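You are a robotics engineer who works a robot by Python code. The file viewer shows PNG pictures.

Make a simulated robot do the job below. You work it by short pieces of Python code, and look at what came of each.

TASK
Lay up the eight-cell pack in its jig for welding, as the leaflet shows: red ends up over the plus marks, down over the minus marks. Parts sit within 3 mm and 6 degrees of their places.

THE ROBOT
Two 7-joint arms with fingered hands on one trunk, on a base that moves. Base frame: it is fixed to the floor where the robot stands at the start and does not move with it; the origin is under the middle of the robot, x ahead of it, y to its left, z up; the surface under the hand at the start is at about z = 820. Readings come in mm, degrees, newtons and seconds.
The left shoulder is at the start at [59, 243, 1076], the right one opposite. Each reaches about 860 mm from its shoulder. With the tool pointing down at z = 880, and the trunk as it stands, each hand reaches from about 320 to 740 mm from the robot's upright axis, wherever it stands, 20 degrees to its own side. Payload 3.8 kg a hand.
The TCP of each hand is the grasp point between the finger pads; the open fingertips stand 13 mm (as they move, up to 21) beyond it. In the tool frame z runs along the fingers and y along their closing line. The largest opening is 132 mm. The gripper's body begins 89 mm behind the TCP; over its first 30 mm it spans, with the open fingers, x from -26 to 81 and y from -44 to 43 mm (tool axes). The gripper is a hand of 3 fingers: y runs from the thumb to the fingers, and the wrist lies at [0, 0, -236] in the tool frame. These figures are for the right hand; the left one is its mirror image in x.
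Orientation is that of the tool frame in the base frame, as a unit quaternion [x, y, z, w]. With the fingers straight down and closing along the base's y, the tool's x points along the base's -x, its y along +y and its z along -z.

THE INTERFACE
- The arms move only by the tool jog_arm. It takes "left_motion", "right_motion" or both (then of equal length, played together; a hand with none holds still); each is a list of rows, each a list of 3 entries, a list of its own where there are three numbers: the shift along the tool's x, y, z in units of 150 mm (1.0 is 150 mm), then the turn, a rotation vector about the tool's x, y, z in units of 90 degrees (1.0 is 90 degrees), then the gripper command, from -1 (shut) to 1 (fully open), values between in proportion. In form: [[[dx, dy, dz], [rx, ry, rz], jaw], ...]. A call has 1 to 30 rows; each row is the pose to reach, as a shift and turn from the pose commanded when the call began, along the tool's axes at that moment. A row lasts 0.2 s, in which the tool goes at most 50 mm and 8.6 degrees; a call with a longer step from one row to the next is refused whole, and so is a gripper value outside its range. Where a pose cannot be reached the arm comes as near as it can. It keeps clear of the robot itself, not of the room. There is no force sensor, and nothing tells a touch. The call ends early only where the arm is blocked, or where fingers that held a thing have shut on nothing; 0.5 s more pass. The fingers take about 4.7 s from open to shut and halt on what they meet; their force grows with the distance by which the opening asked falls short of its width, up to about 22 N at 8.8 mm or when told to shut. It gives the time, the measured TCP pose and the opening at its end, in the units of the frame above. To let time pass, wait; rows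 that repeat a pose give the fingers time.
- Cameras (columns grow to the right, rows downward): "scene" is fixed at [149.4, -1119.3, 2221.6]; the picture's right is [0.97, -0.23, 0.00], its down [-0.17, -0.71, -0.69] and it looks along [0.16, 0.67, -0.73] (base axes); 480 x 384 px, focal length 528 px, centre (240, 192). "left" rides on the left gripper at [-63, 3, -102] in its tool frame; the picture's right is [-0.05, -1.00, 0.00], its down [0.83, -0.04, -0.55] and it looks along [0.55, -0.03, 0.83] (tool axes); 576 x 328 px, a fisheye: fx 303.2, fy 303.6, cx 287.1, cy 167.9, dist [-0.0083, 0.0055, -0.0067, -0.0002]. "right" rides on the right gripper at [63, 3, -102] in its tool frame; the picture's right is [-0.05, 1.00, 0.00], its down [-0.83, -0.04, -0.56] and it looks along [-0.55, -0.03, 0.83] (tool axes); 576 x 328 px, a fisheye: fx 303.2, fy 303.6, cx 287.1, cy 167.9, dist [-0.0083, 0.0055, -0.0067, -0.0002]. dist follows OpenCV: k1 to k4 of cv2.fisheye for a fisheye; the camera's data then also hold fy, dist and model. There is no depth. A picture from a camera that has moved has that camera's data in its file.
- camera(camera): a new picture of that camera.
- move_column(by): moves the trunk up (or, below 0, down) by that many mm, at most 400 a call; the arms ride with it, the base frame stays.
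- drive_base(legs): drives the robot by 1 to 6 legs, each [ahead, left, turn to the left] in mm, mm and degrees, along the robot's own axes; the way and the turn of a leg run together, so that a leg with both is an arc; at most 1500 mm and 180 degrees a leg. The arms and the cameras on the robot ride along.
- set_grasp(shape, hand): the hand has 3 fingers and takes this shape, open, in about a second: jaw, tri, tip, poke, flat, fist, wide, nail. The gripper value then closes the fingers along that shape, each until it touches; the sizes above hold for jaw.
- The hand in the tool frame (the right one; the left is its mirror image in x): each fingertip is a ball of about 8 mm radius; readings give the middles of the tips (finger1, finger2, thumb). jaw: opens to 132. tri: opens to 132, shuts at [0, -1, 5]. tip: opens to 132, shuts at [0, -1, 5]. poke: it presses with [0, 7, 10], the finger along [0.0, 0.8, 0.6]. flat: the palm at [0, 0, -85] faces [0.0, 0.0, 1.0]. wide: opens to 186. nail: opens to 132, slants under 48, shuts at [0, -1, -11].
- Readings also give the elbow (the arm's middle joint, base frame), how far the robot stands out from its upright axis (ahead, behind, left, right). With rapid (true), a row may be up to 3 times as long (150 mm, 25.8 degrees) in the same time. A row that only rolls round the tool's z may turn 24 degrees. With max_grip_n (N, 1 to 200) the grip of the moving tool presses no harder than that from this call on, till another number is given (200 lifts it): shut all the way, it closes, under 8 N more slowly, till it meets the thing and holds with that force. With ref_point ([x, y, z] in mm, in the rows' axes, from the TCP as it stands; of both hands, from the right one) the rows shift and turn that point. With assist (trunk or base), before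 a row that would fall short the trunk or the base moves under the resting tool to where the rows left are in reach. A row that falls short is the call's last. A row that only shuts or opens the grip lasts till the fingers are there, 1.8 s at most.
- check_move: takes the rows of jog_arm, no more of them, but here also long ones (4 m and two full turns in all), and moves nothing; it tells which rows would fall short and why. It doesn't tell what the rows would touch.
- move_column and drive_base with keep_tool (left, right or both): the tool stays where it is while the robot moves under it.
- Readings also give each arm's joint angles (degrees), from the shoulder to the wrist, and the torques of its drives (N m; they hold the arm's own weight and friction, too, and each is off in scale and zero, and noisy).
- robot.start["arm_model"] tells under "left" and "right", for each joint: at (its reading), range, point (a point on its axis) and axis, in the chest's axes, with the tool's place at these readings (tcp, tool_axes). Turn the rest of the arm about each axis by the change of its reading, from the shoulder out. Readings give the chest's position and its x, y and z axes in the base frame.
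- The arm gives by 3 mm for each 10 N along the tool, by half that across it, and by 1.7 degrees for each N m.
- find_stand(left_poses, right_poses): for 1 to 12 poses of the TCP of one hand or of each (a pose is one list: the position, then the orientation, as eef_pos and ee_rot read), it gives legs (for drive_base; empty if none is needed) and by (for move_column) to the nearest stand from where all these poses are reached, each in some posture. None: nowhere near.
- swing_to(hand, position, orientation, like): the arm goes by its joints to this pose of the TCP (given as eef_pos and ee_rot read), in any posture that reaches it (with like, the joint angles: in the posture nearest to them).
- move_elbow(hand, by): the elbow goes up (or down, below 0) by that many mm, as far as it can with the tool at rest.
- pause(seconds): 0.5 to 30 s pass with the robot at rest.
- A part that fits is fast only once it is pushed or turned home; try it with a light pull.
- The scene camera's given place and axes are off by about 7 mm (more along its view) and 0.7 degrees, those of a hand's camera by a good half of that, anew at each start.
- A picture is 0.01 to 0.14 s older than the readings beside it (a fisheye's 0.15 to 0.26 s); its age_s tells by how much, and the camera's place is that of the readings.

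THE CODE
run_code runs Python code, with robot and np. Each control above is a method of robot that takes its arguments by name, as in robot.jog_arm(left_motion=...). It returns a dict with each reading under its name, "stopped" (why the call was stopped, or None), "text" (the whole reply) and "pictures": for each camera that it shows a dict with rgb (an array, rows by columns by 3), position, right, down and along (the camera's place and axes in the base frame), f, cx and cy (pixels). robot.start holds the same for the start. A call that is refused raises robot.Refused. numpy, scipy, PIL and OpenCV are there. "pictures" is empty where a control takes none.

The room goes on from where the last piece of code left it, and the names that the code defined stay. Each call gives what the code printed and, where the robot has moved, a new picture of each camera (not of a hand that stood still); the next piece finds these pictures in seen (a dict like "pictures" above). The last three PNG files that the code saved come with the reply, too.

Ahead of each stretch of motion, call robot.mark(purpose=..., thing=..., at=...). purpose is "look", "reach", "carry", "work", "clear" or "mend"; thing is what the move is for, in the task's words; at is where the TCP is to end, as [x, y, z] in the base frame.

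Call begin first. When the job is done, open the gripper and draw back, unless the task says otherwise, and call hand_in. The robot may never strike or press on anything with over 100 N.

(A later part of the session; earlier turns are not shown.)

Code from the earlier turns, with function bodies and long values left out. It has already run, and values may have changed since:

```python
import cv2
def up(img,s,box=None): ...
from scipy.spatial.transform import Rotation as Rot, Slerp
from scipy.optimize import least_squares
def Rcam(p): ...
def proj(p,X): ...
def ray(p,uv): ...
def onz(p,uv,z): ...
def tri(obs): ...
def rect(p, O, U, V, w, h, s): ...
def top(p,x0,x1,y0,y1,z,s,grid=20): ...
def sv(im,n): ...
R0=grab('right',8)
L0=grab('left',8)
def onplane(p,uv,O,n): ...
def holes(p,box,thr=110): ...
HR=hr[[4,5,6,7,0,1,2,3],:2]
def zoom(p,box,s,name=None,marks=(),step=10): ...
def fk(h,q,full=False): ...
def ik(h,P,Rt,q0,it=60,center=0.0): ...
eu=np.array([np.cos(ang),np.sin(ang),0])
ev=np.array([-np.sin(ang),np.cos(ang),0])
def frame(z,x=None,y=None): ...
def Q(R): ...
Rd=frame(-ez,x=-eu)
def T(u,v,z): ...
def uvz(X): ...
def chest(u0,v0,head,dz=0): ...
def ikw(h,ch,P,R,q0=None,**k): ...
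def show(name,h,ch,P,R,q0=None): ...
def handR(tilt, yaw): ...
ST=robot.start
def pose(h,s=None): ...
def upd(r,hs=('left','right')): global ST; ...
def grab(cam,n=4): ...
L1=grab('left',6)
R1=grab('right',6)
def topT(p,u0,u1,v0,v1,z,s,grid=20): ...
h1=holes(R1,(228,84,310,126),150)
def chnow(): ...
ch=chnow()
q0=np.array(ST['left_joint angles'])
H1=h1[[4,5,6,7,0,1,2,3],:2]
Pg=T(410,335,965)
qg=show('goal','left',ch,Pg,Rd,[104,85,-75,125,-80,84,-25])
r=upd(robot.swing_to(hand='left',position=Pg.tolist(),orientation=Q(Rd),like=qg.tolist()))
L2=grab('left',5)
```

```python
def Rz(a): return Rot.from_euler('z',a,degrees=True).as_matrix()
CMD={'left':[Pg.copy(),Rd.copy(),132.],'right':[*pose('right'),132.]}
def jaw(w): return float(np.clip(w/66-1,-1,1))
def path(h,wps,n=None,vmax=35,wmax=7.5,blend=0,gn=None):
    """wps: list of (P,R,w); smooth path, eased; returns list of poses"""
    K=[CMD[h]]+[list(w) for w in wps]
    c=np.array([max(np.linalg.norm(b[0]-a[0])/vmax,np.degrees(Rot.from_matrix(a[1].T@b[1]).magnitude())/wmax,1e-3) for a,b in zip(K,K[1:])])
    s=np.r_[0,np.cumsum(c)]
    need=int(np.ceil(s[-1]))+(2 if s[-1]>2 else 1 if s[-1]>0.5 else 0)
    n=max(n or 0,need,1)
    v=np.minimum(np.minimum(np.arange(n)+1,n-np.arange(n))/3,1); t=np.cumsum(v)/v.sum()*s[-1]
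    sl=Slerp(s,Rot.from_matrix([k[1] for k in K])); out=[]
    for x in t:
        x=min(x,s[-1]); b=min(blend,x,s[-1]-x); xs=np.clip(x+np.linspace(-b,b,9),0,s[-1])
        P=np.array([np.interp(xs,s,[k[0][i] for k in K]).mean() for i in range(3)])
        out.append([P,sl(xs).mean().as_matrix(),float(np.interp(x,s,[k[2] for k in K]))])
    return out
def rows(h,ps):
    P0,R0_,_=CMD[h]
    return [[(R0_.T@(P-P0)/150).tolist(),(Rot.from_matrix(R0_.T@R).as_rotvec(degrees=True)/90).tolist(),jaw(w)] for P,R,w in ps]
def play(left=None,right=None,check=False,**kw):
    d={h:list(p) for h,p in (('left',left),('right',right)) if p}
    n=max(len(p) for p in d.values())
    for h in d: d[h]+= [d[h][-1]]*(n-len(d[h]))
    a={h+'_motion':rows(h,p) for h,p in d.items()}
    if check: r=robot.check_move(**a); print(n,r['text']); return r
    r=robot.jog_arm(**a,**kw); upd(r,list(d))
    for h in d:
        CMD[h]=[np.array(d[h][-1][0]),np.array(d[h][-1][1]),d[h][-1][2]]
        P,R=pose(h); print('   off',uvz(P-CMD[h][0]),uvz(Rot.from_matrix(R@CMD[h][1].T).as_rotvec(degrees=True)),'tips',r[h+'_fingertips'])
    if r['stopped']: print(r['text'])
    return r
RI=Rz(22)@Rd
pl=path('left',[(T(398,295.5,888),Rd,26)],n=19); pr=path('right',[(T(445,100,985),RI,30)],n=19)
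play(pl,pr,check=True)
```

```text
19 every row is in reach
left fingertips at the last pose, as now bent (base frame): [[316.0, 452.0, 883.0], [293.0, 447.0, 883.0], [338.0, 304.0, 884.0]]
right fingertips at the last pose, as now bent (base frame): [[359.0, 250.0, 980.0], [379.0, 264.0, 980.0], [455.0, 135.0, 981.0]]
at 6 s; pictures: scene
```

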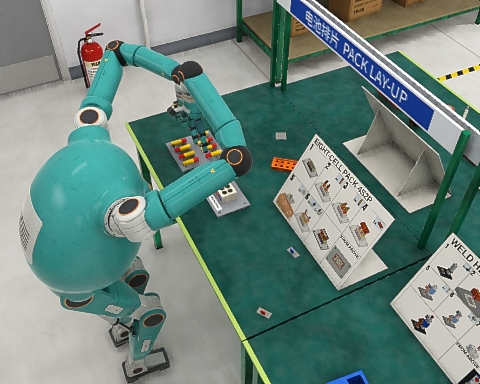

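```python
robot.mark(purpose='reach',thing='first plus cell',at=T(398,295.5,888).tolist())
for pp,w in ((pl,26),(pr,30)):
    for i,x in enumerate(pp): x[2]=max(w,132-(i+1)*6.5)
r=play(pl,pr)
L3=grab('left',5);R2=grab('right',5)
zoom(L3,(130,0,576,328),3.5,'a.png',step=20);zoom(R2,(130,0,576,328),3.5,'b.png',step=20);
for p in (L2,L3,R2):
    P_,R_=pose(p['h'],p['st']); print(p['h'],R_.T@(p['position']-P_),Rot.from_matrix(R_.T@Rcam(p)).as_rotvec(degrees=True))
```

```text
t 10.5 stopped None
  left uvz [397.4  294.25 888.3 ] w 24.7 q [111.7, 77.4, -77.9, 128.0, -81.5, 83.3, -15.0]
  right uvz [445.37  98.2  984.8 ] w 30.0 q [122.8, 43.9, -68.2, 98.8, 103.8, -98.3, -27.9]
   off [-0.6  -1.25  0.3 ] [ 0.09 -0.24 -0.05] tips [[-12.6, 22.7, 6.0], [12.0, 21.2, 6.5], [-0.1, -20.6, 3.7]]
   off [ 0.37 -1.8  -0.2 ] [-0.11 -0.12  0.  ] tips [[12.2, 22.8, 4.6], [-12.0, 22.4, 4.9], [0.1, -24.0, 3.7]]
left [-62.95   3.42 -99.61] [-25.83  27.31 -89.96]
left [ -63.62    4.07 -100.93] [-25.8   27.37 -89.91]
right [  63.74    2.87 -102.59] [-25.95 -27.26  89.99]
at 10 s; pictures: scene, right, left, a.png, b.png
```

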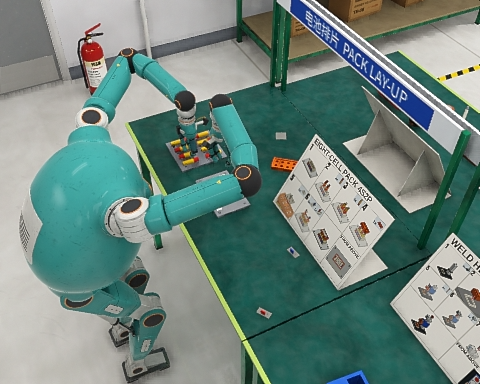

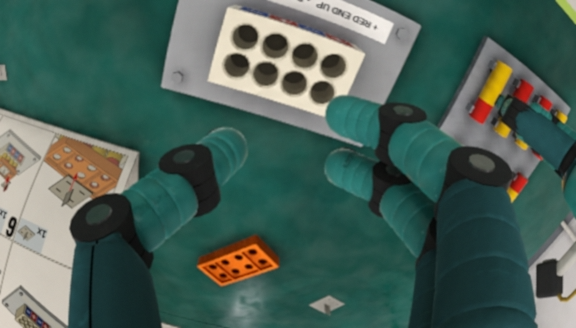

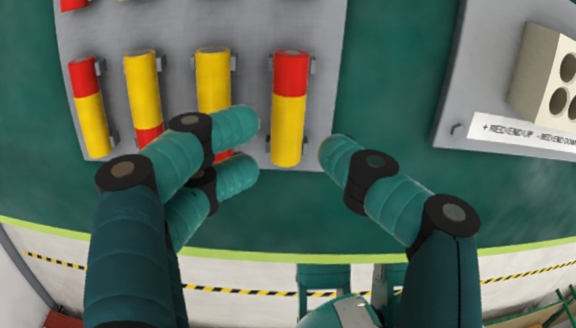

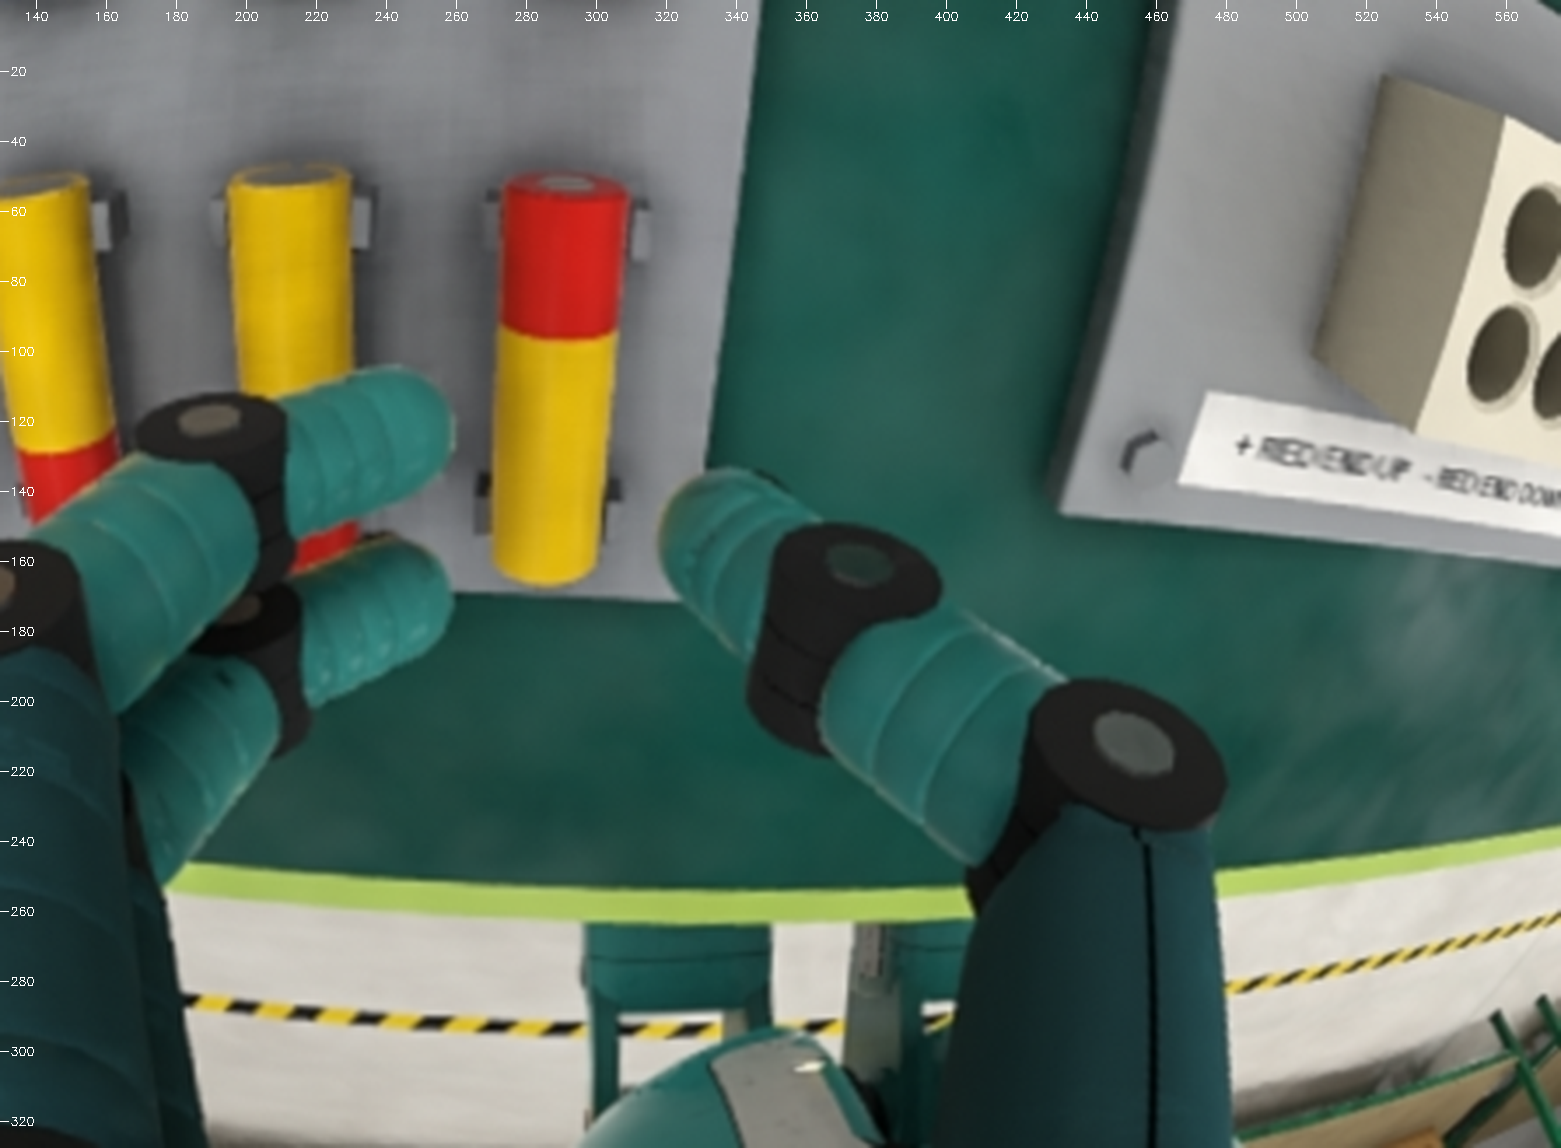

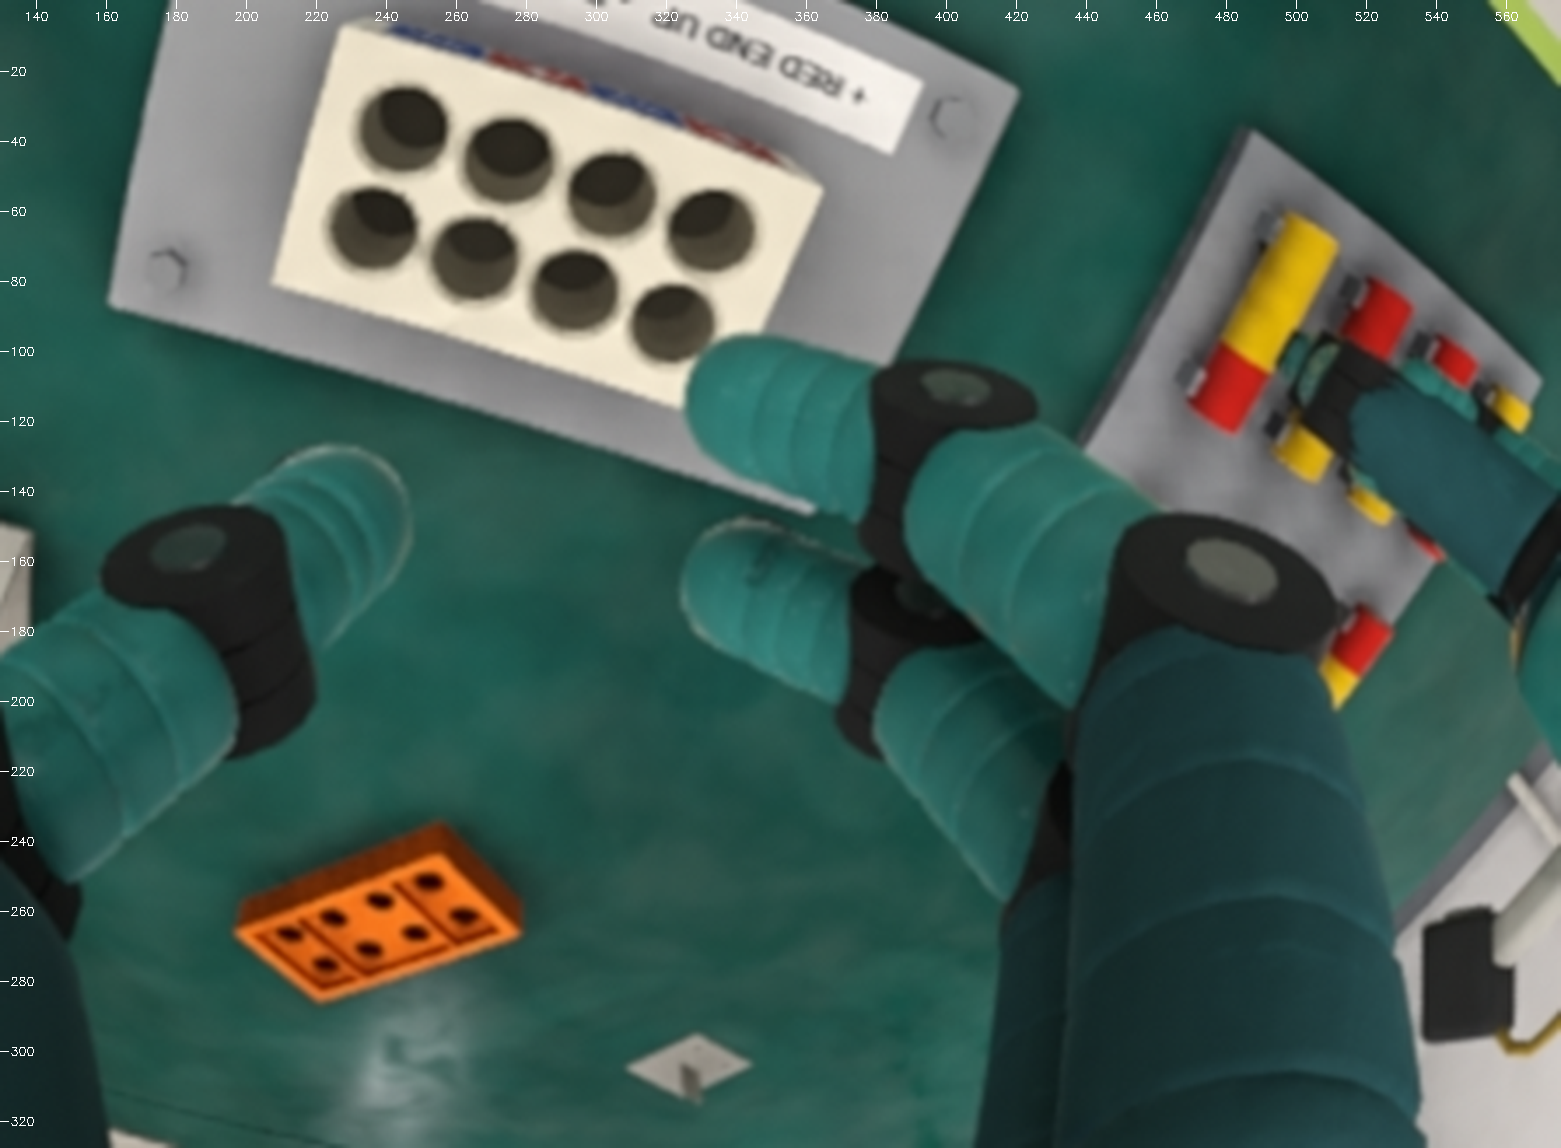

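```python
from scipy.ndimage import map_coordinates, gaussian_filter
def holepts(j):
    u,v,z,yaw,pt=j[:5]; R=Rz(yaw)
    return np.array([T(u,v,z)+R@T(du*pt,dv*pt,0) for du in (.5,-.5) for dv in (1.5,.5,-.5,-1.5)])
def findholes(p,j,idx=range(8)):
    out={}; s=6
    for i in idx:
        C=holepts(j)[i]
        for it in range(2):
            im=rect(p,C+16*eu+16*ev,-ev,-eu,32,32,s)[...,0].astype(float)
            m=(im<150).astype(np.uint8); m=cv2.morphologyEx(m,cv2.MORPH_OPEN,cv2.getStructuringElement(cv2.MORPH_ELLIPSE,(41,41)))
            n,l,st,c=cv2.connectedComponentsWithStats(m); k=l[16*s,16*s]
            if k==0: break
            C=C+(16-c[k][1]/s)*eu+(16-c[k][0]/s)*ev
        if k: out[i]=(proj(p,C),2*np.sqrt(st[k][4]/np.pi)/s)
    return out
j0=[441,98,866,0,22.5]
OBS=[]
for nm,p,idx in (('L0',L0,range(8)),('L1',L1,[0,1,4,5]),('L2',L2,[0,1,2,4,5,6,7]),('L3',L3,[4]),('R0',R0,range(8)),('R1',R1,range(8)),('R2',R2,range(1,8))):
    jj=list(j0); jj[0]=443 if nm[0]=='L' else 437
    o=findholes(p,jj,idx); p['holes']={i:a for i,(a,b) in o.items()}; p['nm']=nm; OBS.append(p)
    print(nm,[(i,round(b,1)) for i,(a,b) in o.items()])
def edge(p,uv,nrm,k=5,img=None):
    im=p['rgb'].astype(float) if img is None else img[...,None]
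    t=np.arange(-k,k+.01,.1); pts=uv[:,None,:]+t[None,:,None]*nrm[:,None,:]
    v=np.stack([map_coordinates(im[...,c],[pts[...,1],pts[...,0]],order=3,mode='nearest') for c in range(im.shape[2])],-1)
    g=np.linalg.norm(gaussian_filter(v,(0,5,0),order=(0,1,0)),axis=-1); i=g.argmax(1)
    return uv+t[i][:,None]*nrm,g.max(1)*10
def fitball(p,uv0,rpx,a0,a1):
    c=np.array(uv0,float); r=rpx
    for k in (5,3):
        a=np.radians(np.linspace(a0,a1,30)); n=np.c_[np.cos(a),np.sin(a)]
        e,g=edge(p,c+r*n,n,k); D=ray(p,e)
        s=least_squares(lambda x:np.arccos(D@ray(p,x[:2]))*303.3-x[2],[*c,r],loss='soft_l1',f_scale=.3); c=s.x[:2]; r=s.x[2]
    return c,r,e,np.std(s.fun)
ms=[]
B=[fitball(L3,(242,121),17,-110,50),fitball(L3,(243,169),16,-100,55),fitball(L3,(336,151),18,150,290)]
print([(b[0],round(b[1],2),round(b[3],2)) for b in B]);L3['tips']=[b[:2] for b in B]
P_,R_=pose('left',L3['st']); tp=np.array(L3['st']['left_fingertips'])@R_.T+P_; print(proj(L3,tp),np.linalg.norm(tp-L3['position'],axis=1))
zoom(L3,(180,80,400,220),6,'a.png',[b[2] for b in B]+list(proj(L3,tp)))
B=[fitball(R2,(343,113),18,125,285),fitball(R2,(341,165),17,125,280),fitball(R2,(228,146),19,-120,35)]
print([(b[0],round(b[1],2),round(b[3],2)) for b in B]);R2['tips']=[b[:2] for b in B]
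P_,R_=pose('right',R2['st']); tp=np.array(R2['st']['right_fingertips'])@R_.T+P_; print(proj(R2,tp),np.linalg.norm(tp-R2['position'],axis=1))
zoom(R2,(180,80,400,220),6,'b.png',[b[2] for b in B]+list(proj(R2,tp)));
```

```text
L0 [(0, np.float64(18.4)), (1, np.float64(18.3)), (2, np.float64(18.3)), (3, np.float64(18.0)), (4, np.float64(17.9)), (5, np.float64(18.0)), (6, np.float64(18.2)), (7, np.float64(17.8))]
L1 [(0, np.float64(17.9)), (1, np.float64(18.2)), (4, np.float64(18.1)), (5, np.float64(17.9))]
L2 [(0, np.float64(17.8)), (1, np.float64(17.6)), (2, np.float64(17.6)), (4, np.float64(17.7)), (5, np.float64(17.8)), (6, np.float64(17.8))]
L3 [(4, np.float64(17.6))]
R0 [(0, np.float64(18.5)), (1, np.float64(18.4)), (2, np.float64(18.4)), (3, np.float64(18.7)), (4, np.float64(18.5)), (5, np.float64(18.5)), (6, np.float64(18.8)), (7, np.float64(18.4))]
R1 [(0, np.float64(18.7)), (1, np.float64(18.5)), (2, np.float64(18.7)), (3, np.float64(18.5)), (4, np.float64(18.6)), (5, np.float64(18.7)), (6, np.float64(18.9)), (7, np.float64(18.8))]
R2 [(1, np.float64(19.2)), (2, np.float64(19.2)), (3, np.float64(19.2)), (4, np.float64(19.0)), (5, np.float64(19.0)), (6, np.float64(19.1)), (7, np.float64(19.1))]
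[(array([239.37, 123.2 ]), np.float64(19.36), np.float64(0.82)), (array([239.47, 171.01]), np.float64(18.99), np.float64(0.51)), (array([338.63, 154.54]), np.float64(21.13), np.float64(0.25))]
[[232.37 122.59]
 [238.36 173.6 ]
 [338.72 157.34]] [119.93 132.48 124.86]
[(array([344.81, 114.61]), np.float64(19.8), np.float64(0.54)), (array([343.25, 167.27]), np.float64(19.63), np.float64(0.23)), (array([225.23, 149.27]), np.float64(22.68), np.float64(0.18))]
[[344.12 123.21]
 [340.53 173.31]
 [230.21 155.77]] [120.6  132.94 126.77]
at 10 s; pictures: a.png, b.png
```

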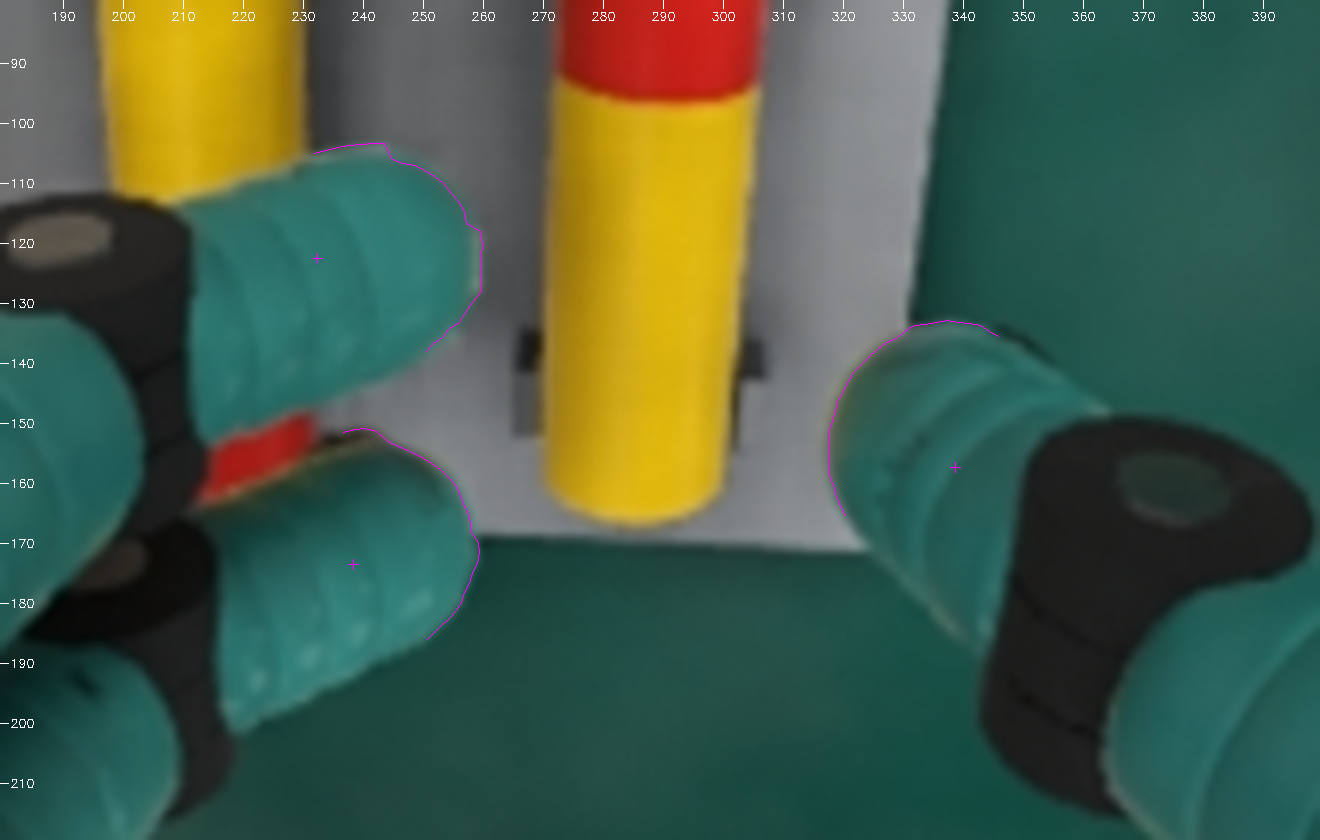

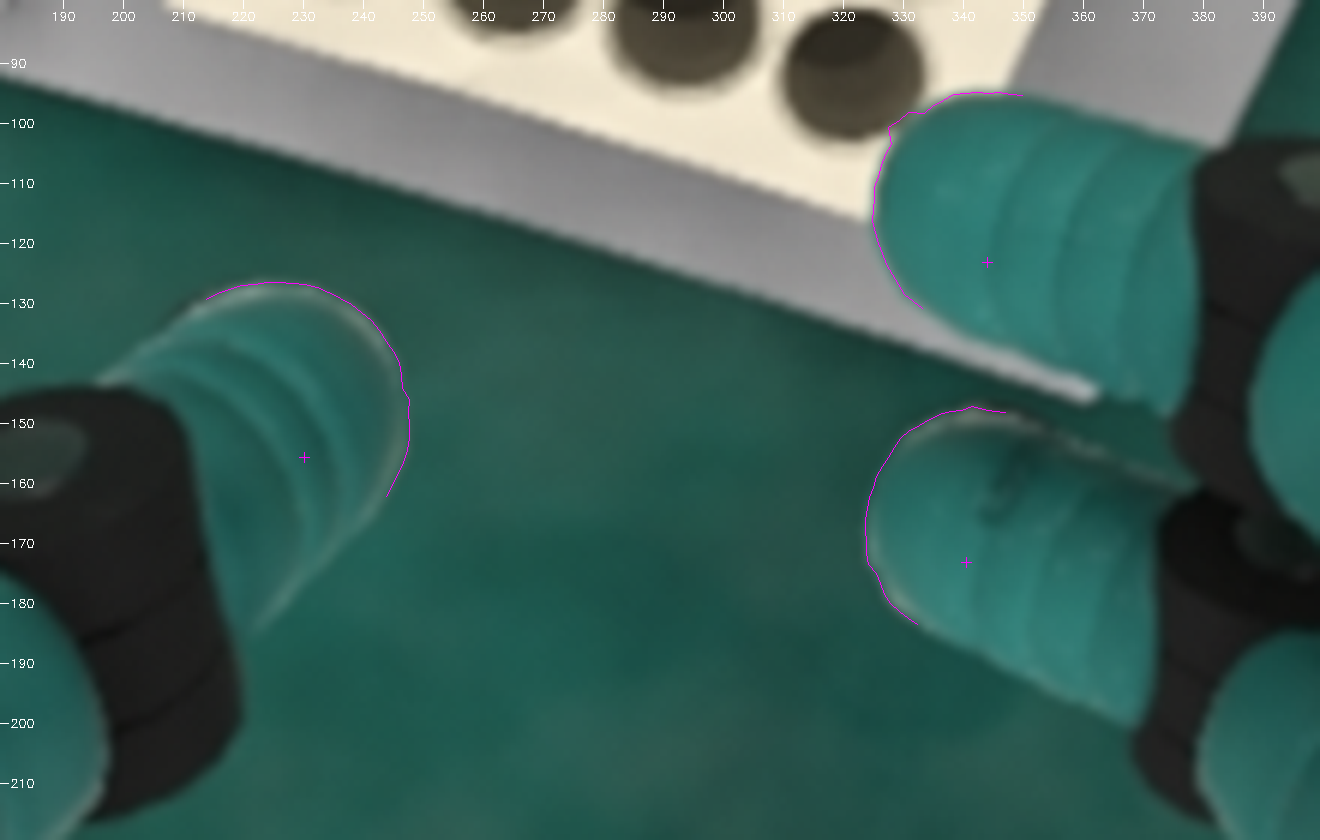

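```python
NOM={}
for h in ('left','right'):
    ps=[p for p in OBS if p['h']==h]
    NOM[h]=(np.mean([pose(h,p['st'])[1].T@(p['position']-pose(h,p['st'])[0]) for p in ps],0),Rot.from_matrix([pose(h,p['st'])[1].T@Rcam(p) for p in ps]).mean().as_matrix())
NOM['left']=(np.array([-63.2,3.2,-101.7]),NOM['left'][1]);NOM['right']=(np.array([63.2,2.8,-102.2]),NOM['right'][1])
def toolpose(p,wc=0.5):
    h=p['h']; Pm,Rm=pose(h,p['st']); Rc=Rcam(p)@NOM[h][1].T
    R=Rot.from_matrix([Rm,Rc]).mean([1-wc+1e-9,wc+1e-9]).as_matrix(); Pc=p['position']-R@NOM[h][0]
    return Pm*(1-wc)+Pc*wc,R
def camfrom(p,P,R,m):
    h=p['h']; q=dict(p); q['position']=P+R@(NOM[h][0]+m[:3]); M=R@Rot.from_rotvec(m[3:6],degrees=True).as_matrix()@NOM[h][1]
    q['right'],q['down'],q['along']=M.T; q['P']=P; q['R']=R; return q
RED=[1,-1,-1,1,-1,1,1,-1] # near row left..right, far row left..right; +1: red end far
def cylpts(cam,C,a,r,spec):
    # spec rows: (kind,s,t): kind 0 silhouette side t at axial s; kind 1 ring at axial s, angle t from the camera side
    d=cam['position']-C; d=d-a*(d@a); D=np.linalg.norm(d); d/=D; e=np.cross(a,d)
    ph=np.where(spec[:,0]==0,spec[:,2]*np.arccos(r/D),spec[:,2])
    return C+spec[:,1:2]*a+r*(np.cos(ph)[:,None]*d+np.sin(ph)[:,None]*e)
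def cyledges(cam,C,a,r,spec,k=4,ring='G'):
    uv=proj(cam,cylpts(cam,C,a,r,spec)); s2=spec.copy(); s2[spec[:,0]==0,1]+=.1; s2[spec[:,0]==1,2]+=.01
    t=proj(cam,cylpts(cam,C,a,r,s2))-uv; t/=np.linalg.norm(t,axis=1)[:,None]; n=np.c_[-t[:,1],t[:,0]]
    e,g=edge(cam,uv,n,k); ok=(g>15)&(uv[:,0]>4)&(uv[:,0]<571)&(uv[:,1]>4)&(uv[:,1]<323)&(np.linalg.norm(e-uv,axis=1)<k-.3)
    return spec[ok],e[ok],n[ok]
cells0=np.array([[397.5,v] for v in (420,378,336.5,295)]+[[494.5,v] for v in (420,378,336.5,295)])
VIS={'L0':range(8),'L1':range(4),'L2':range(4),'L3':[0,1,3],'R0':[3,7],'R1':[0,1,2,3,6,7],'R2':[3]}
def cellspec(i): return np.array([[0,s,t] for s in (-14,-7,0,7,14) for t in (-1,1)]+[[1,RED[i]*11,t] for t in (-.7,-.35,0,.35,.7)],float)
def unpack(x):
    return {'left':x[0:6],'right':x[6:12]},x[12:17],x[17:33].reshape(8,2),x[33:37],x[37:].reshape(-1,6)
def cams(x,wc):
    M,j,c,g,d=unpack(x); out=[]
    for p,e in zip(OBS,d):
        P,R=p['tp']; out.append(camfrom(p,P+e[:3],Rot.from_rotvec(e[3:],degrees=True).as_matrix()@R,M[p['h']]))
    return out
def res(x,wc,sp=.4,sr=.08):
    M,j,c,g,d=unpack(x); r=[M[h]/np.array([2.5]*3+[.3]*3) for h in M]+[(d/np.array([sp]*3+[sr]*3)).ravel()]
    H=holepts(j); a=Rz(g[1])@eu
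    for p,cm in zip(OBS,cams(x,wc)):
        if p.get('holes'): r.append((proj(cm,H[list(p['holes'])])-np.array(list(p['holes'].values()))).ravel()/.25)
        for i,(sp_,e,n) in p.get('cyl',{}).items():
            r.append(((proj(cm,cylpts(cm,T(*c[i],g[0]),a,g[2 if p['h']=='left' else 3],sp_))-e)*n).sum(1)/.5)
        if 'tips' in p:
            tp=np.array(p['st'][p['h']+'_fingertips'])@cm['R'].T+cm['P']
            r.append((proj(cm,tp)-np.array([t[0] for t in p['tips']])).ravel()/2.5)
    return np.concatenate(r)
x0=np.r_[np.zeros(12),j0,cells0.ravel(),841,0,9.1,9.1,np.zeros(6*len(OBS))]; x0[6]=-2.5
for p in OBS: p['tp']=toolpose(p,.5); p['cyl']={}
x=least_squares(res,x0,args=(.5,)).x
for it in range(2):
    M,j,c,g,d=unpack(x)
    for p,cm in zip(OBS,cams(x,.5)):
        p['cyl']={i:cyledges(cm,T(*c[i],g[0]),Rz(g[1])@eu,9.1,cellspec(i),5 if it==0 else 3) for i in VIS[p['nm']]}
    x=least_squares(res,x,args=(.5,),loss='soft_l1',max_nfev=15).x
for wc in (0,1,.5):
    for p in OBS: p['tp']=toolpose(p,wc)
    s=least_squares(res,x,args=(wc,),loss='soft_l1',max_nfev=15); M,j,c,g,d=unpack(s.x); sd=np.sqrt(np.diag(np.linalg.pinv(s.jac.T@s.jac)))
    print(wc,'cost',s.cost,M,'\njig',j,'cell',g,'\n',d,'\nsd',sd[:17],sd[33])
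print(c); x=s.x
```

```text
code15:18: RuntimeWarning: invalid value encountered in arccos
  ph=np.where(spec[:,0]==0,spec[:,2]*np.arccos(r/D),spec[:,2])
code15:56: RuntimeWarning: invalid value encountered in sqrt
  s=least_squares(res,x,args=(wc,),loss='soft_l1',max_nfev=15); M,j,c,g,d=unpack(s.x); sd=np.sqrt(np.diag(np.linalg.pinv(s.jac.T@s.jac)))
0 cost 5197.546039011296 {'left': array([-189.22, -134.87, -233.15,  -28.46,    9.91,   27.61]), 'right': array([-14.25,   0.12,  -5.95,  -8.92,   4.14,  11.93])} 
jig [428.81 127.34 900.2  -14.09  20.67] cell [-2033.55   855.9  -2013.47 -1127.47] 
 [[  3.76 -27.05  13.94 -15.55   3.41   3.6 ]
 [ 34.55  -8.23  17.92  -9.41  -5.68   5.99]
 [-16.65  17.8  -17.68   0.22  -0.12  -0.81]
 [-29.05  21.71 -33.12  -0.43  -0.04  -0.69]
 [-12.89   3.93  -2.81  -0.08   7.11   0.37]
 [ 15.81  -1.52   3.12   1.28   0.01  -0.89]
 [ -0.62  14.84   4.32   0.06   0.04  -0.21]] 
sd [214.35 300.29 127.15  30.72  25.49  18.68  10.99   2.46   9.7    3.66   3.16   8.87   9.35  18.39  29.67   9.36   1.88] 3237.7496418963233
1 cost 5229.640599639757 {'left': array([-189.26, -135.08, -233.16,  -28.29,    9.69,   28.2 ]), 'right': array([-14.4 ,   0.29,  -5.62,  -8.96,   4.22,  12.05])} 
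jig [428.68 127.4  900.55 -14.39  20.59] cell [-2033.53   855.7  -2013.51 -1127.55] 
 [[  3.96 -27.5   14.17 -16.5    3.28   3.8 ]
 [ 34.6   -8.29  18.06  -9.66  -5.95   6.24]
 [-16.94  18.11 -17.73   0.63   0.68  -1.84]
 [-28.98  21.68 -33.38  -0.86  -0.04  -1.18]
 [-12.76   3.99  -2.88  -0.06   7.18   0.15]
 [ 15.21  -1.22   3.03   1.68  -0.03  -1.1 ]
 [ -0.23  14.83   4.22   0.08   0.01  -0.5 ]] 
sd [198.5  249.75 133.27  25.78  23.35  19.23  11.27   2.48   9.13   3.69   3.36   8.93   9.7   20.14  30.95   9.37   2.01] 3175.1072659227048
0.5 cost 5081.547675172355 {'left': array([-188.34, -132.78, -232.9 ,  -28.06,   10.41,   26.97]), 'right': array([-14.45,  -1.23,  -7.23,  -8.72,   4.56,  12.39])} 
jig [428.88 125.49 898.38 -14.09  20.9 ] cell [-2033.64   857.45 -2013.29 -1126.98] 
 [[  3.22 -26.    12.7  -16.12   1.86   3.71]
 [ 34.65  -8.11  17.21  -8.96  -5.83   6.54]
 [-16.9   18.51 -17.02   0.02  -0.18  -0.  ]
 [-29.47  21.83 -31.68  -1.34  -0.04  -0.04]
 [-13.37   3.39  -2.54  -0.11   6.25   0.79]
 [ 17.24  -2.42   3.1    1.96   0.02  -0.07]
 [ -0.46  15.21   4.94   0.05   0.03  -0.05]] 
sd [201.97 282.57 106.45  29.65  21.55  17.86  10.17   2.86  10.51   3.27   3.11   7.56   9.05  15.2   29.41   8.02   1.79] 3163.1832560905295
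[[  645.46  -303.63]
 [-3176.64 10014.97]
 [ 2339.97 -3067.16]
 [ 3252.61  1412.64]
 [   68.05  1794.99]
 [  435.12  4009.33]
 [ -776.97  -411.39]
 [  723.49 -2803.04]]
at 10 s; pictures: none, as the robot has not moved
```

```python
def gn(f,x,it=6,hub=2.0):
    x=np.array(x,float)
    for k in range(it):
        r=f(x); J=np.stack([(f(x+1e-3*e)-r)/1e-3 for e in np.eye(len(x))],1)
        w=np.ones(len(r)) if k==0 else np.minimum(1,hub/np.maximum(np.abs(r),1e-9))
        A=J.T@(w[:,None]*J)+1e-4*np.eye(len(x)); dx=np.linalg.solve(A,-J.T@(w*r)); x+=dx
    r=f(x); return x,np.sqrt(np.diag(np.linalg.inv(A))),r
for p in OBS: p['tp']=toolpose(p,.5); p['cyl']={}
x,sd,r_=gn(lambda x:res(x,.5),x0,4); print(x[:17],(r_**2).sum(),len(r_))
for it in range(2):
    M,j,c,g,d=unpack(x)
    for p,cm in zip(OBS,cams(x,.5)):
        p['cyl']={i:cyledges(cm,T(*c[i],g[0]),Rz(g[1])@eu,9.1,cellspec(i),6 if it==0 else 3) for i in VIS[p['nm']]}
    x,sd,r_=gn(lambda x:res(x,.5),x,4)
for wc in (0,1,.5):
    for p in OBS: p['tp']=toolpose(p,wc)
    xx,sd,r_=gn(lambda x:res(x,wc),x,4); M,j,c,g,d=unpack(xx)
    print(wc,'cost',(r_**2).sum(),len(r_),(r_[12:12+42]**2).sum(),M,'\njig',j,'cell',g,'\n',d,'\nsd',sd[:17],sd[33])
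print(c); x=xx
```

```text
[ -2.15   1.85  -2.7    0.06   0.3   -0.15  -5.3    1.03   4.62   0.19  -0.26   0.39 444.85  96.21 861.89  -0.32  22.67] 37.18067492047323 150
0 cost 337.71462090868374 570 41.82255720384782 {'left': array([-2.14,  1.62, -2.33, -0.14,  0.36, -0.16]), 'right': array([-6.07,  0.64,  5.2 , -0.01, -0.17,  0.34])} 
jig [444.91  97.32 862.01  -0.29  22.59] cell [836.28  -0.03   9.08   8.91] 
 [[ 0.09  0.15  0.12  0.04 -0.01 -0.02]
 [-0.    0.09 -0.04  0.01 -0.02 -0.01]
 [-0.43 -0.62  0.35 -0.06  0.05  0.27]
 [ 0.38  0.37 -0.37  0.01 -0.01 -0.11]
 [-0.28 -0.17  0.18  0.07  0.05  0.03]
 [ 0.56 -0.63 -0.27 -0.16 -0.08 -0.07]
 [-0.31  0.9   0.04  0.09  0.04  0.01]] 
sd [0.66 0.57 0.94 0.08 0.13 0.13 0.68 0.57 0.92 0.11 0.14 0.13 0.59 0.53 0.98 0.16 0.06] 0.9824241425888371
1 cost 335.63115873455183 570 34.83708573687959 {'left': array([-2.32,  1.55, -2.76, -0.04,  0.36, -0.16]), 'right': array([-6.29,  0.68,  5.91, -0.04, -0.21,  0.32])} 
jig [445.16  97.01 861.37  -0.28  22.64] cell [835.4   -0.02   9.1    8.93] 
 [[-0.19 -0.23 -0.11 -0.03  0.02 -0.1 ]
 [ 0.13  0.02 -0.07  0.01 -0.03  0.04]
 [-0.22 -0.03  1.42 -0.04  0.02  0.27]
 [ 0.24  0.17 -0.55  0.06  0.02 -0.08]
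 [ 0.05 -0.33  0.04 -0.03 -0.01  0.02]
 [-0.02 -0.07 -0.15 -0.03  0.02 -0.03]
 [ 0.02  0.47  0.03  0.06  0.01 -0.01]] 
sd [0.66 0.57 0.95 0.08 0.13 0.13 0.68 0.57 0.92 0.11 0.14 0.13 0.59 0.52 0.99 0.16 0.06] 0.9877802606157158
0.5 cost 328.4570454286738 570 30.71180878680072 {'left': array([-2.23,  1.58, -2.56, -0.09,  0.35, -0.16]), 'right': array([-6.21,  0.66,  5.58, -0.02, -0.19,  0.33])} 
jig [445.08  97.12 861.57  -0.29  22.62] cell [835.72  -0.03   9.09   8.92] 
 [[-0.05 -0.04 -0.05  0.01  0.   -0.06]
 [ 0.06  0.06 -0.08  0.02 -0.02  0.01]
 [-0.34 -0.31  0.75 -0.06  0.04  0.27]
 [ 0.32  0.24 -0.56  0.03  0.01 -0.1 ]
 [-0.12 -0.25  0.11  0.02  0.03  0.02]
 [ 0.27 -0.37 -0.21 -0.1  -0.03 -0.05]
 [-0.14  0.67  0.03  0.08  0.02  0.  ]] 
sd [0.66 0.57 0.94 0.08 0.13 0.13 0.68 0.57 0.92 0.11 0.14 0.13 0.59 0.52 0.98 0.16 0.06] 0.9841874158754909
[[398.14 422.69]
 [398.27 380.34]
 [398.04 337.24]
 [397.56 295.74]
 [494.68 422.15]
 [494.42 379.88]
 [494.22 337.64]
 [493.84 295.34]]
at 10 s; pictures: none, as the robot has not moved
```

```python
MNT,JIG,CELLS,CG,_=unpack(x); CM=cams(x,.5)
def cam(p):
    P,R=toolpose(p,.5); return camfrom(p,P,R,MNT[p['h']])
def cylmarks(cm,C,a,r=9.1,L=65,rings=()):
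    ms=[proj(cm,cylpts(cm,C,a,r,np.array([[0,s,t] for s in np.linspace(-L/2,L/2,9)]))) for t in (-1,1)]
    ms+=[proj(cm,cylpts(cm,C,a,r,np.array([[1,s,t] for t in np.linspace(-np.pi,np.pi,41)]))) for s in (-L/2,L/2)+tuple(rings)]
    return ms
cm=CM[3]; print(uvz(cm['P']))
zoom(L3,(60,20,360,190),5,'a.png',sum([cylmarks(cm,T(*CELLS[i],CG[0]),eu) for i in range(4)],[]))
sv(np.hstack([topT(CM[i],345,445,255,455,826,3.5,10).transpose(1,0,2) for i in (0,2,3,5)]),'b.png')
```

```text
[397.96 294.82 887.37]
at 10 s; pictures: a.png, b.png
```

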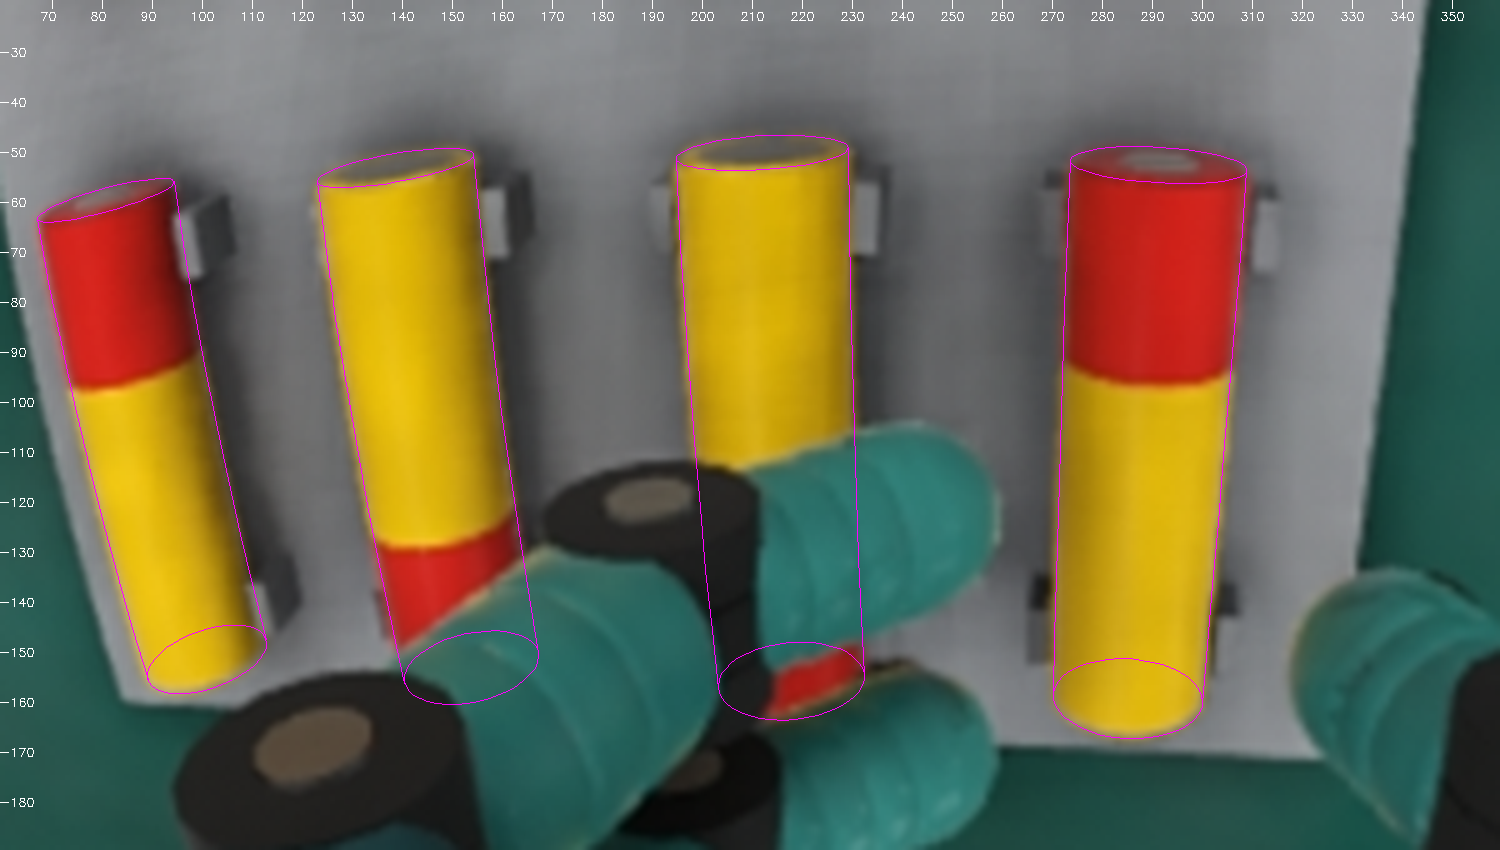

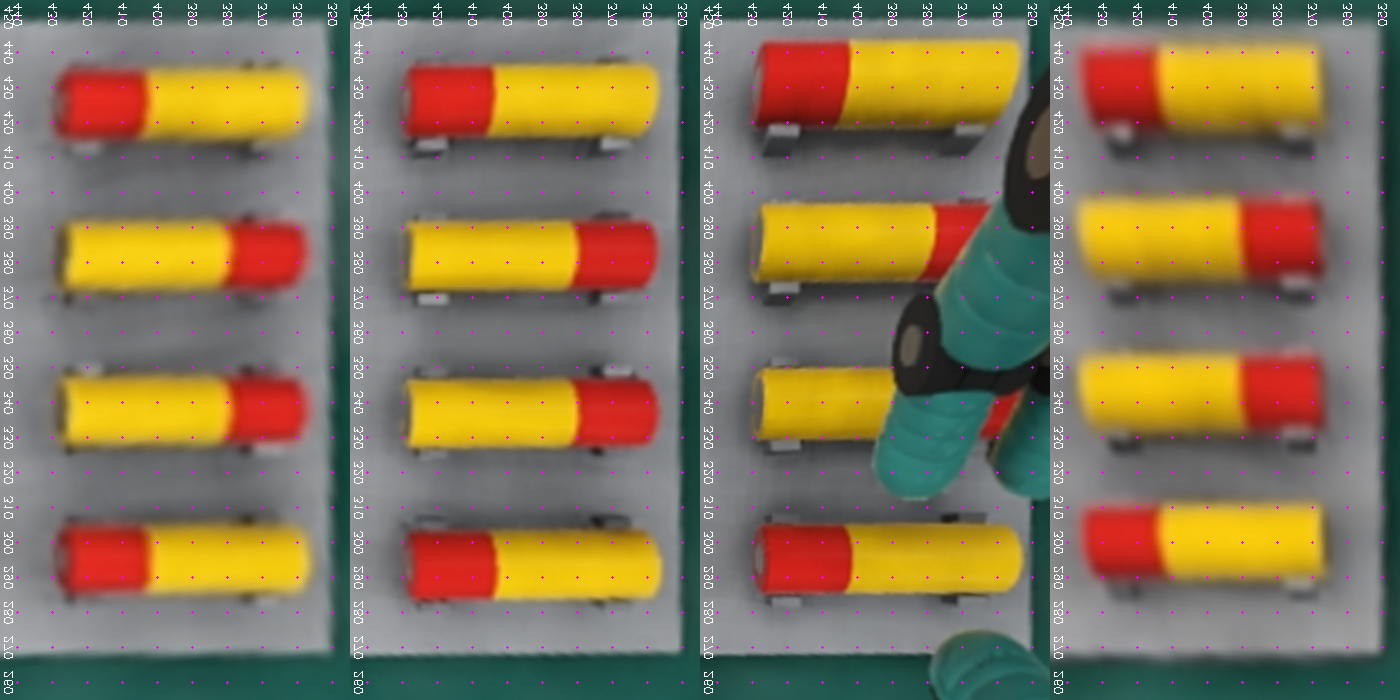

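```python
Pk=T(395.6,295.8,840.8)
robot.mark(purpose='reach',thing='first plus cell',at=Pk.tolist())
pl=path('left',[(Pk,Rd,26)],n=5)
r=play(pl+[[Pk,Rd,0]],max_grip_n=12)
L4=grab('left',3); cm=cam(L4)
zoom(L4,(160,30,420,240),4,'a.png',cylmarks(cm,T(*CELLS[3],CG[0]),eu));print(r['left_joint torques'])
```

```text
t 13.2 stopped None
  left uvz [397.5  296.48 842.5 ] w 15.7 q [107.4, 75.7, -81.9, 128.5, -88.5, 78.8, -13.5]
   off [1.9  0.68 1.7 ] [ 0.18 -0.48 -0.16] tips [[-12.7, 14.8, 5.1], [11.8, 14.1, 5.5], [-0.2, -16.0, 2.8]]
[11.9, 2.07, 6.86, -0.89, 0.1, -0.62, 0.03]
at 13 s; pictures: scene, left, a.png
```

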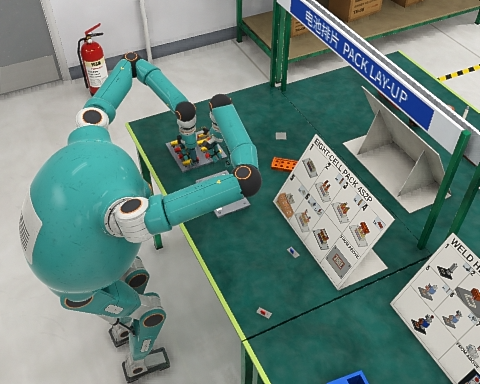

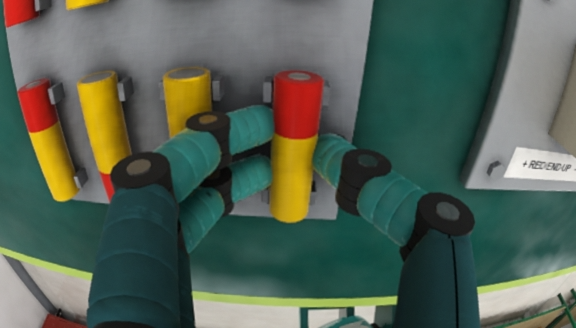

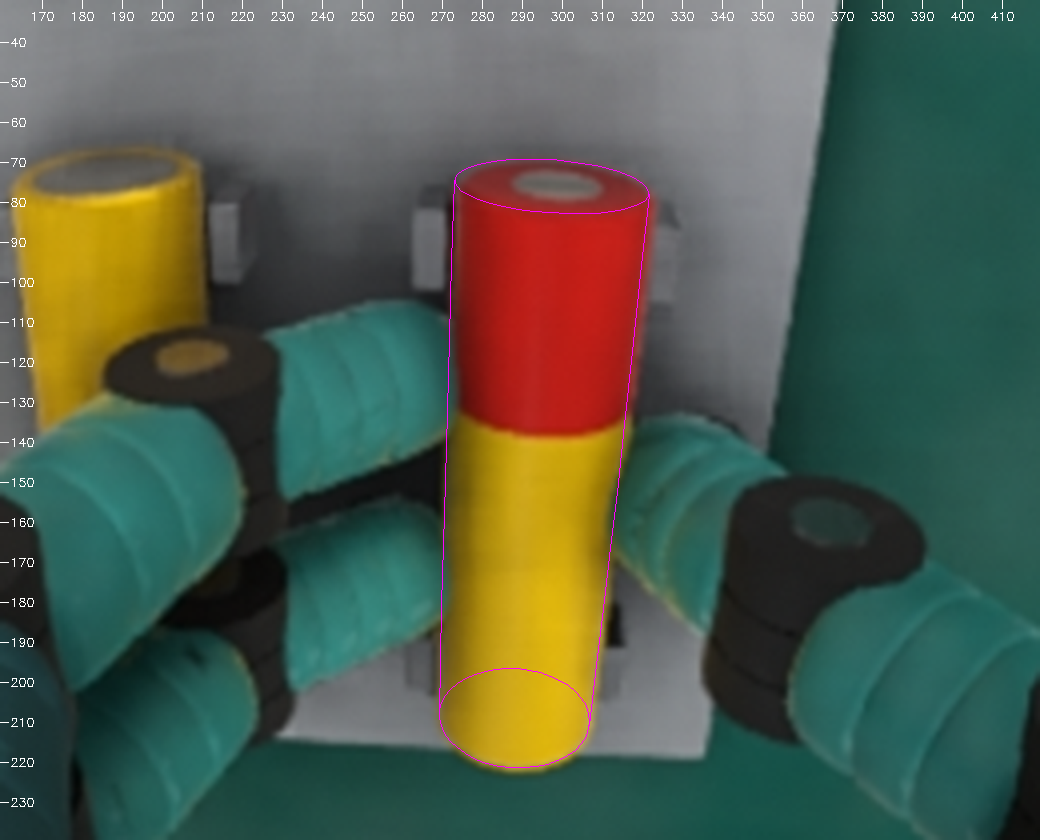

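```python
aH,RLH=handR(45,-90); CH=T(455,205,960)
psi=np.radians(22); RRH=frame(-aH,x=-np.cos(psi)*RLH[:,1]+np.sin(psi)*RLH[:,2])
PLH=CH-RLH@np.array([-1,0,6])
GR=np.array([0,2.5,4.7-7])  # cell top in the right tool frame
PRH=CH+32.5*aH-RRH@GR
pl=path('left',[(Pk+[0,0,45],Rd,0),(PLH,RLH,0)],blend=1.0,vmax=22)
pr=path('right',[(T(455,95,1030),Slerp([0,1],Rot.from_matrix([RI,RRH]))(.6).as_matrix(),30),(PRH+32*aH,RRH,30)],n=len(pl),blend=1.5)
for a_,b_ in zip(pl,pr): print(uvz(a_[0]),uvz(a_[1][:,2]),uvz(b_[0]))
play(pl,pr+[[PRH+16*aH,RRH,30],[PRH,RRH,30]],check=True);
```

```text
[395.6  295.8  847.75] [ 0.  0. -1.] [445.35  99.83 986.56]
[395.6  295.8  861.66] [ 0.  0. -1.] [446.04  99.48 989.69]
[396.56 294.42 879.11] [ 0.01 -0.01 -1.  ] [447.08  98.96 994.38]
[399.32 290.43 890.17] [ 0.04 -0.04 -1.  ] [448.13  98.44 999.06]
[403.51 284.37 896.15] [ 0.07 -0.09 -0.99] [ 449.17   97.92 1003.75]
[407.8  278.17 901.76] [ 0.1  -0.14 -0.98] [ 450.21   97.4  1008.44]
[412.09 271.97 907.38] [ 0.13 -0.2  -0.97] [ 451.21   97.35 1012.72]
[416.38 265.77 912.99] [ 0.15 -0.26 -0.96] [ 452.11   98.47 1016.01]
[420.67 259.57 918.61] [ 0.16 -0.31 -0.94] [ 452.92  100.77 1018.3 ]
[424.96 253.36 924.23] [ 0.16 -0.37 -0.91] [ 453.62  104.25 1019.58]
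[429.25 247.16 929.84] [ 0.16 -0.43 -0.89] [ 454.22  108.9  1019.86]
[433.54 240.96 935.46] [ 0.15 -0.49 -0.86] [ 454.73  114.73 1019.15]
[437.84 234.76 941.07] [ 0.13 -0.54 -0.83] [ 455.13  121.73 1017.43]
[442.13 228.56 946.69] [ 0.11 -0.59 -0.8 ] [ 455.5   129.2  1015.31]
[446.42 222.35 952.3 ] [ 0.08 -0.63 -0.77] [ 455.64  139.26 1010.99]
[450.71 216.15 957.92] [ 0.04 -0.67 -0.74] [ 455.79  149.32 1006.66]
[453.57 212.02 961.66] [ 0.01 -0.7  -0.72] [ 455.89  156.03 1003.78]
[455.   209.95 963.54] [ 0.   -0.71 -0.71] [ 455.94  159.38 1002.34]
20 every row is in reach
left fingertips at the last pose, as now bent (base frame): [[412.0, 298.0, 968.0], [409.0, 315.0, 951.0], [381.0, 301.0, 961.0]]
right fingertips at the last pose, as now bent (base frame): [[381.0, 289.0, 988.0], [401.0, 301.0, 994.0], [416.0, 268.0, 961.0]]
at 13 s; pictures: scene
```

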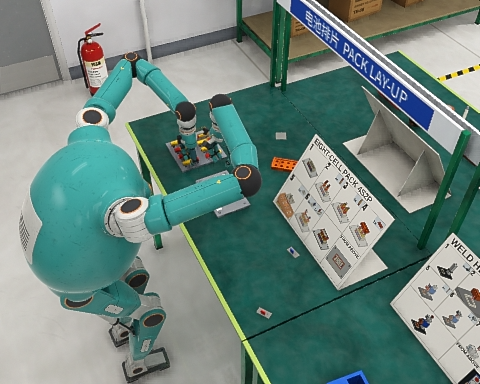

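```python
pr=path('right',[(PRH+30*aH,RRH,30)],n=len(pl))
robot.mark(purpose='carry',thing='first plus cell',at=PLH.tolist())
r=play(pl,pr)
L5=grab('left',3);R3=grab('right',3)
def fitcell(cms,C,a,red,specs,ks=(8,4,2.5),r=9.1,sC=5,sa=.1):
    e1=np.cross(a,[.3,.5,.8]); e1/=np.linalg.norm(e1); e2=np.cross(a,e1)
    def get(x):
        b=a+x[3]/50*e1+x[4]/50*e2; return C+x[:3],b/np.linalg.norm(b)
    x=np.zeros(5)
    for k in ks:
        E=[cyledges(cm,*get(x),r,sp,k) for cm,sp in zip(cms,specs)]
        f=lambda x:np.concatenate([((proj(cm,cylpts(cm,*get(x),r,s))-e)*n).sum(1)/.4 for cm,(s,e,n) in zip(cms,E)]+[x[:3]/sC,x[3:]/50/sa])
        x,sd,rr=gn(f,x,5,1.5)
    return (*get(x),np.median(np.abs(rr))*.4,E)
def specL(red): return np.array([[0,s,t] for s in (-30,-27,-24,22,25,28,30) for t in (-1,1)]+[[1,red*11,t] for t in np.linspace(-1,1,7)]+[[1,-32.5,t] for t in np.linspace(-1,1,7)]+[[1,32.5,np.pi+t] for t in np.linspace(-1,1,7)],float)
cl=cam(L5);cr=cam(R3)
C_,a_,e_,E=fitcell([cl],CH,aH,1,[specL(1)]); print(uvz(C_),uvz(a_),e_,'in tool',cl['R'].T@(C_-cl['P']),cl['R'].T@a_*57.3)
sv(np.hstack([zoom(L5,(160,30,420,240),3,None,cylmarks(cl,C_,a_)),zoom(R3,(160,30,420,240),3,None,cylmarks(cr,C_,a_))]),'a.png')
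```

```text
t 17.3 stopped None
  left uvz [453.43 212.11 960.9 ] w 14.9 q [95.0, 82.9, -60.3, 115.1, -54.3, 55.3, -133.4]
  right uvz [ 456.61  159.24 1000.4 ] w 30.0 q [100.6, 54.8, -51.5, 109.6, 103.3, -62.9, -35.7]
   off [-1.57  2.16 -2.64] [-0.02  0.01  0.16] tips [[-12.7, 14.8, 5.1], [11.8, 14.1, 5.5], [-0.2, -16.0, 2.8]]
   off [ 0.67 -1.56 -0.53] [-0.19  0.14 -0.09] tips [[12.2, 22.8, 4.6], [-12.0, 22.4, 4.9], [0.1, -24.0, 3.7]]
[453.16 208.07 968.74] [-0.01 -0.7   0.71] 0.299172540070479 in tool [-7.98 -1.31 -2.28] [-57.29  -0.87  -0.39]
at 17 s; pictures: scene, right, left, a.png
```

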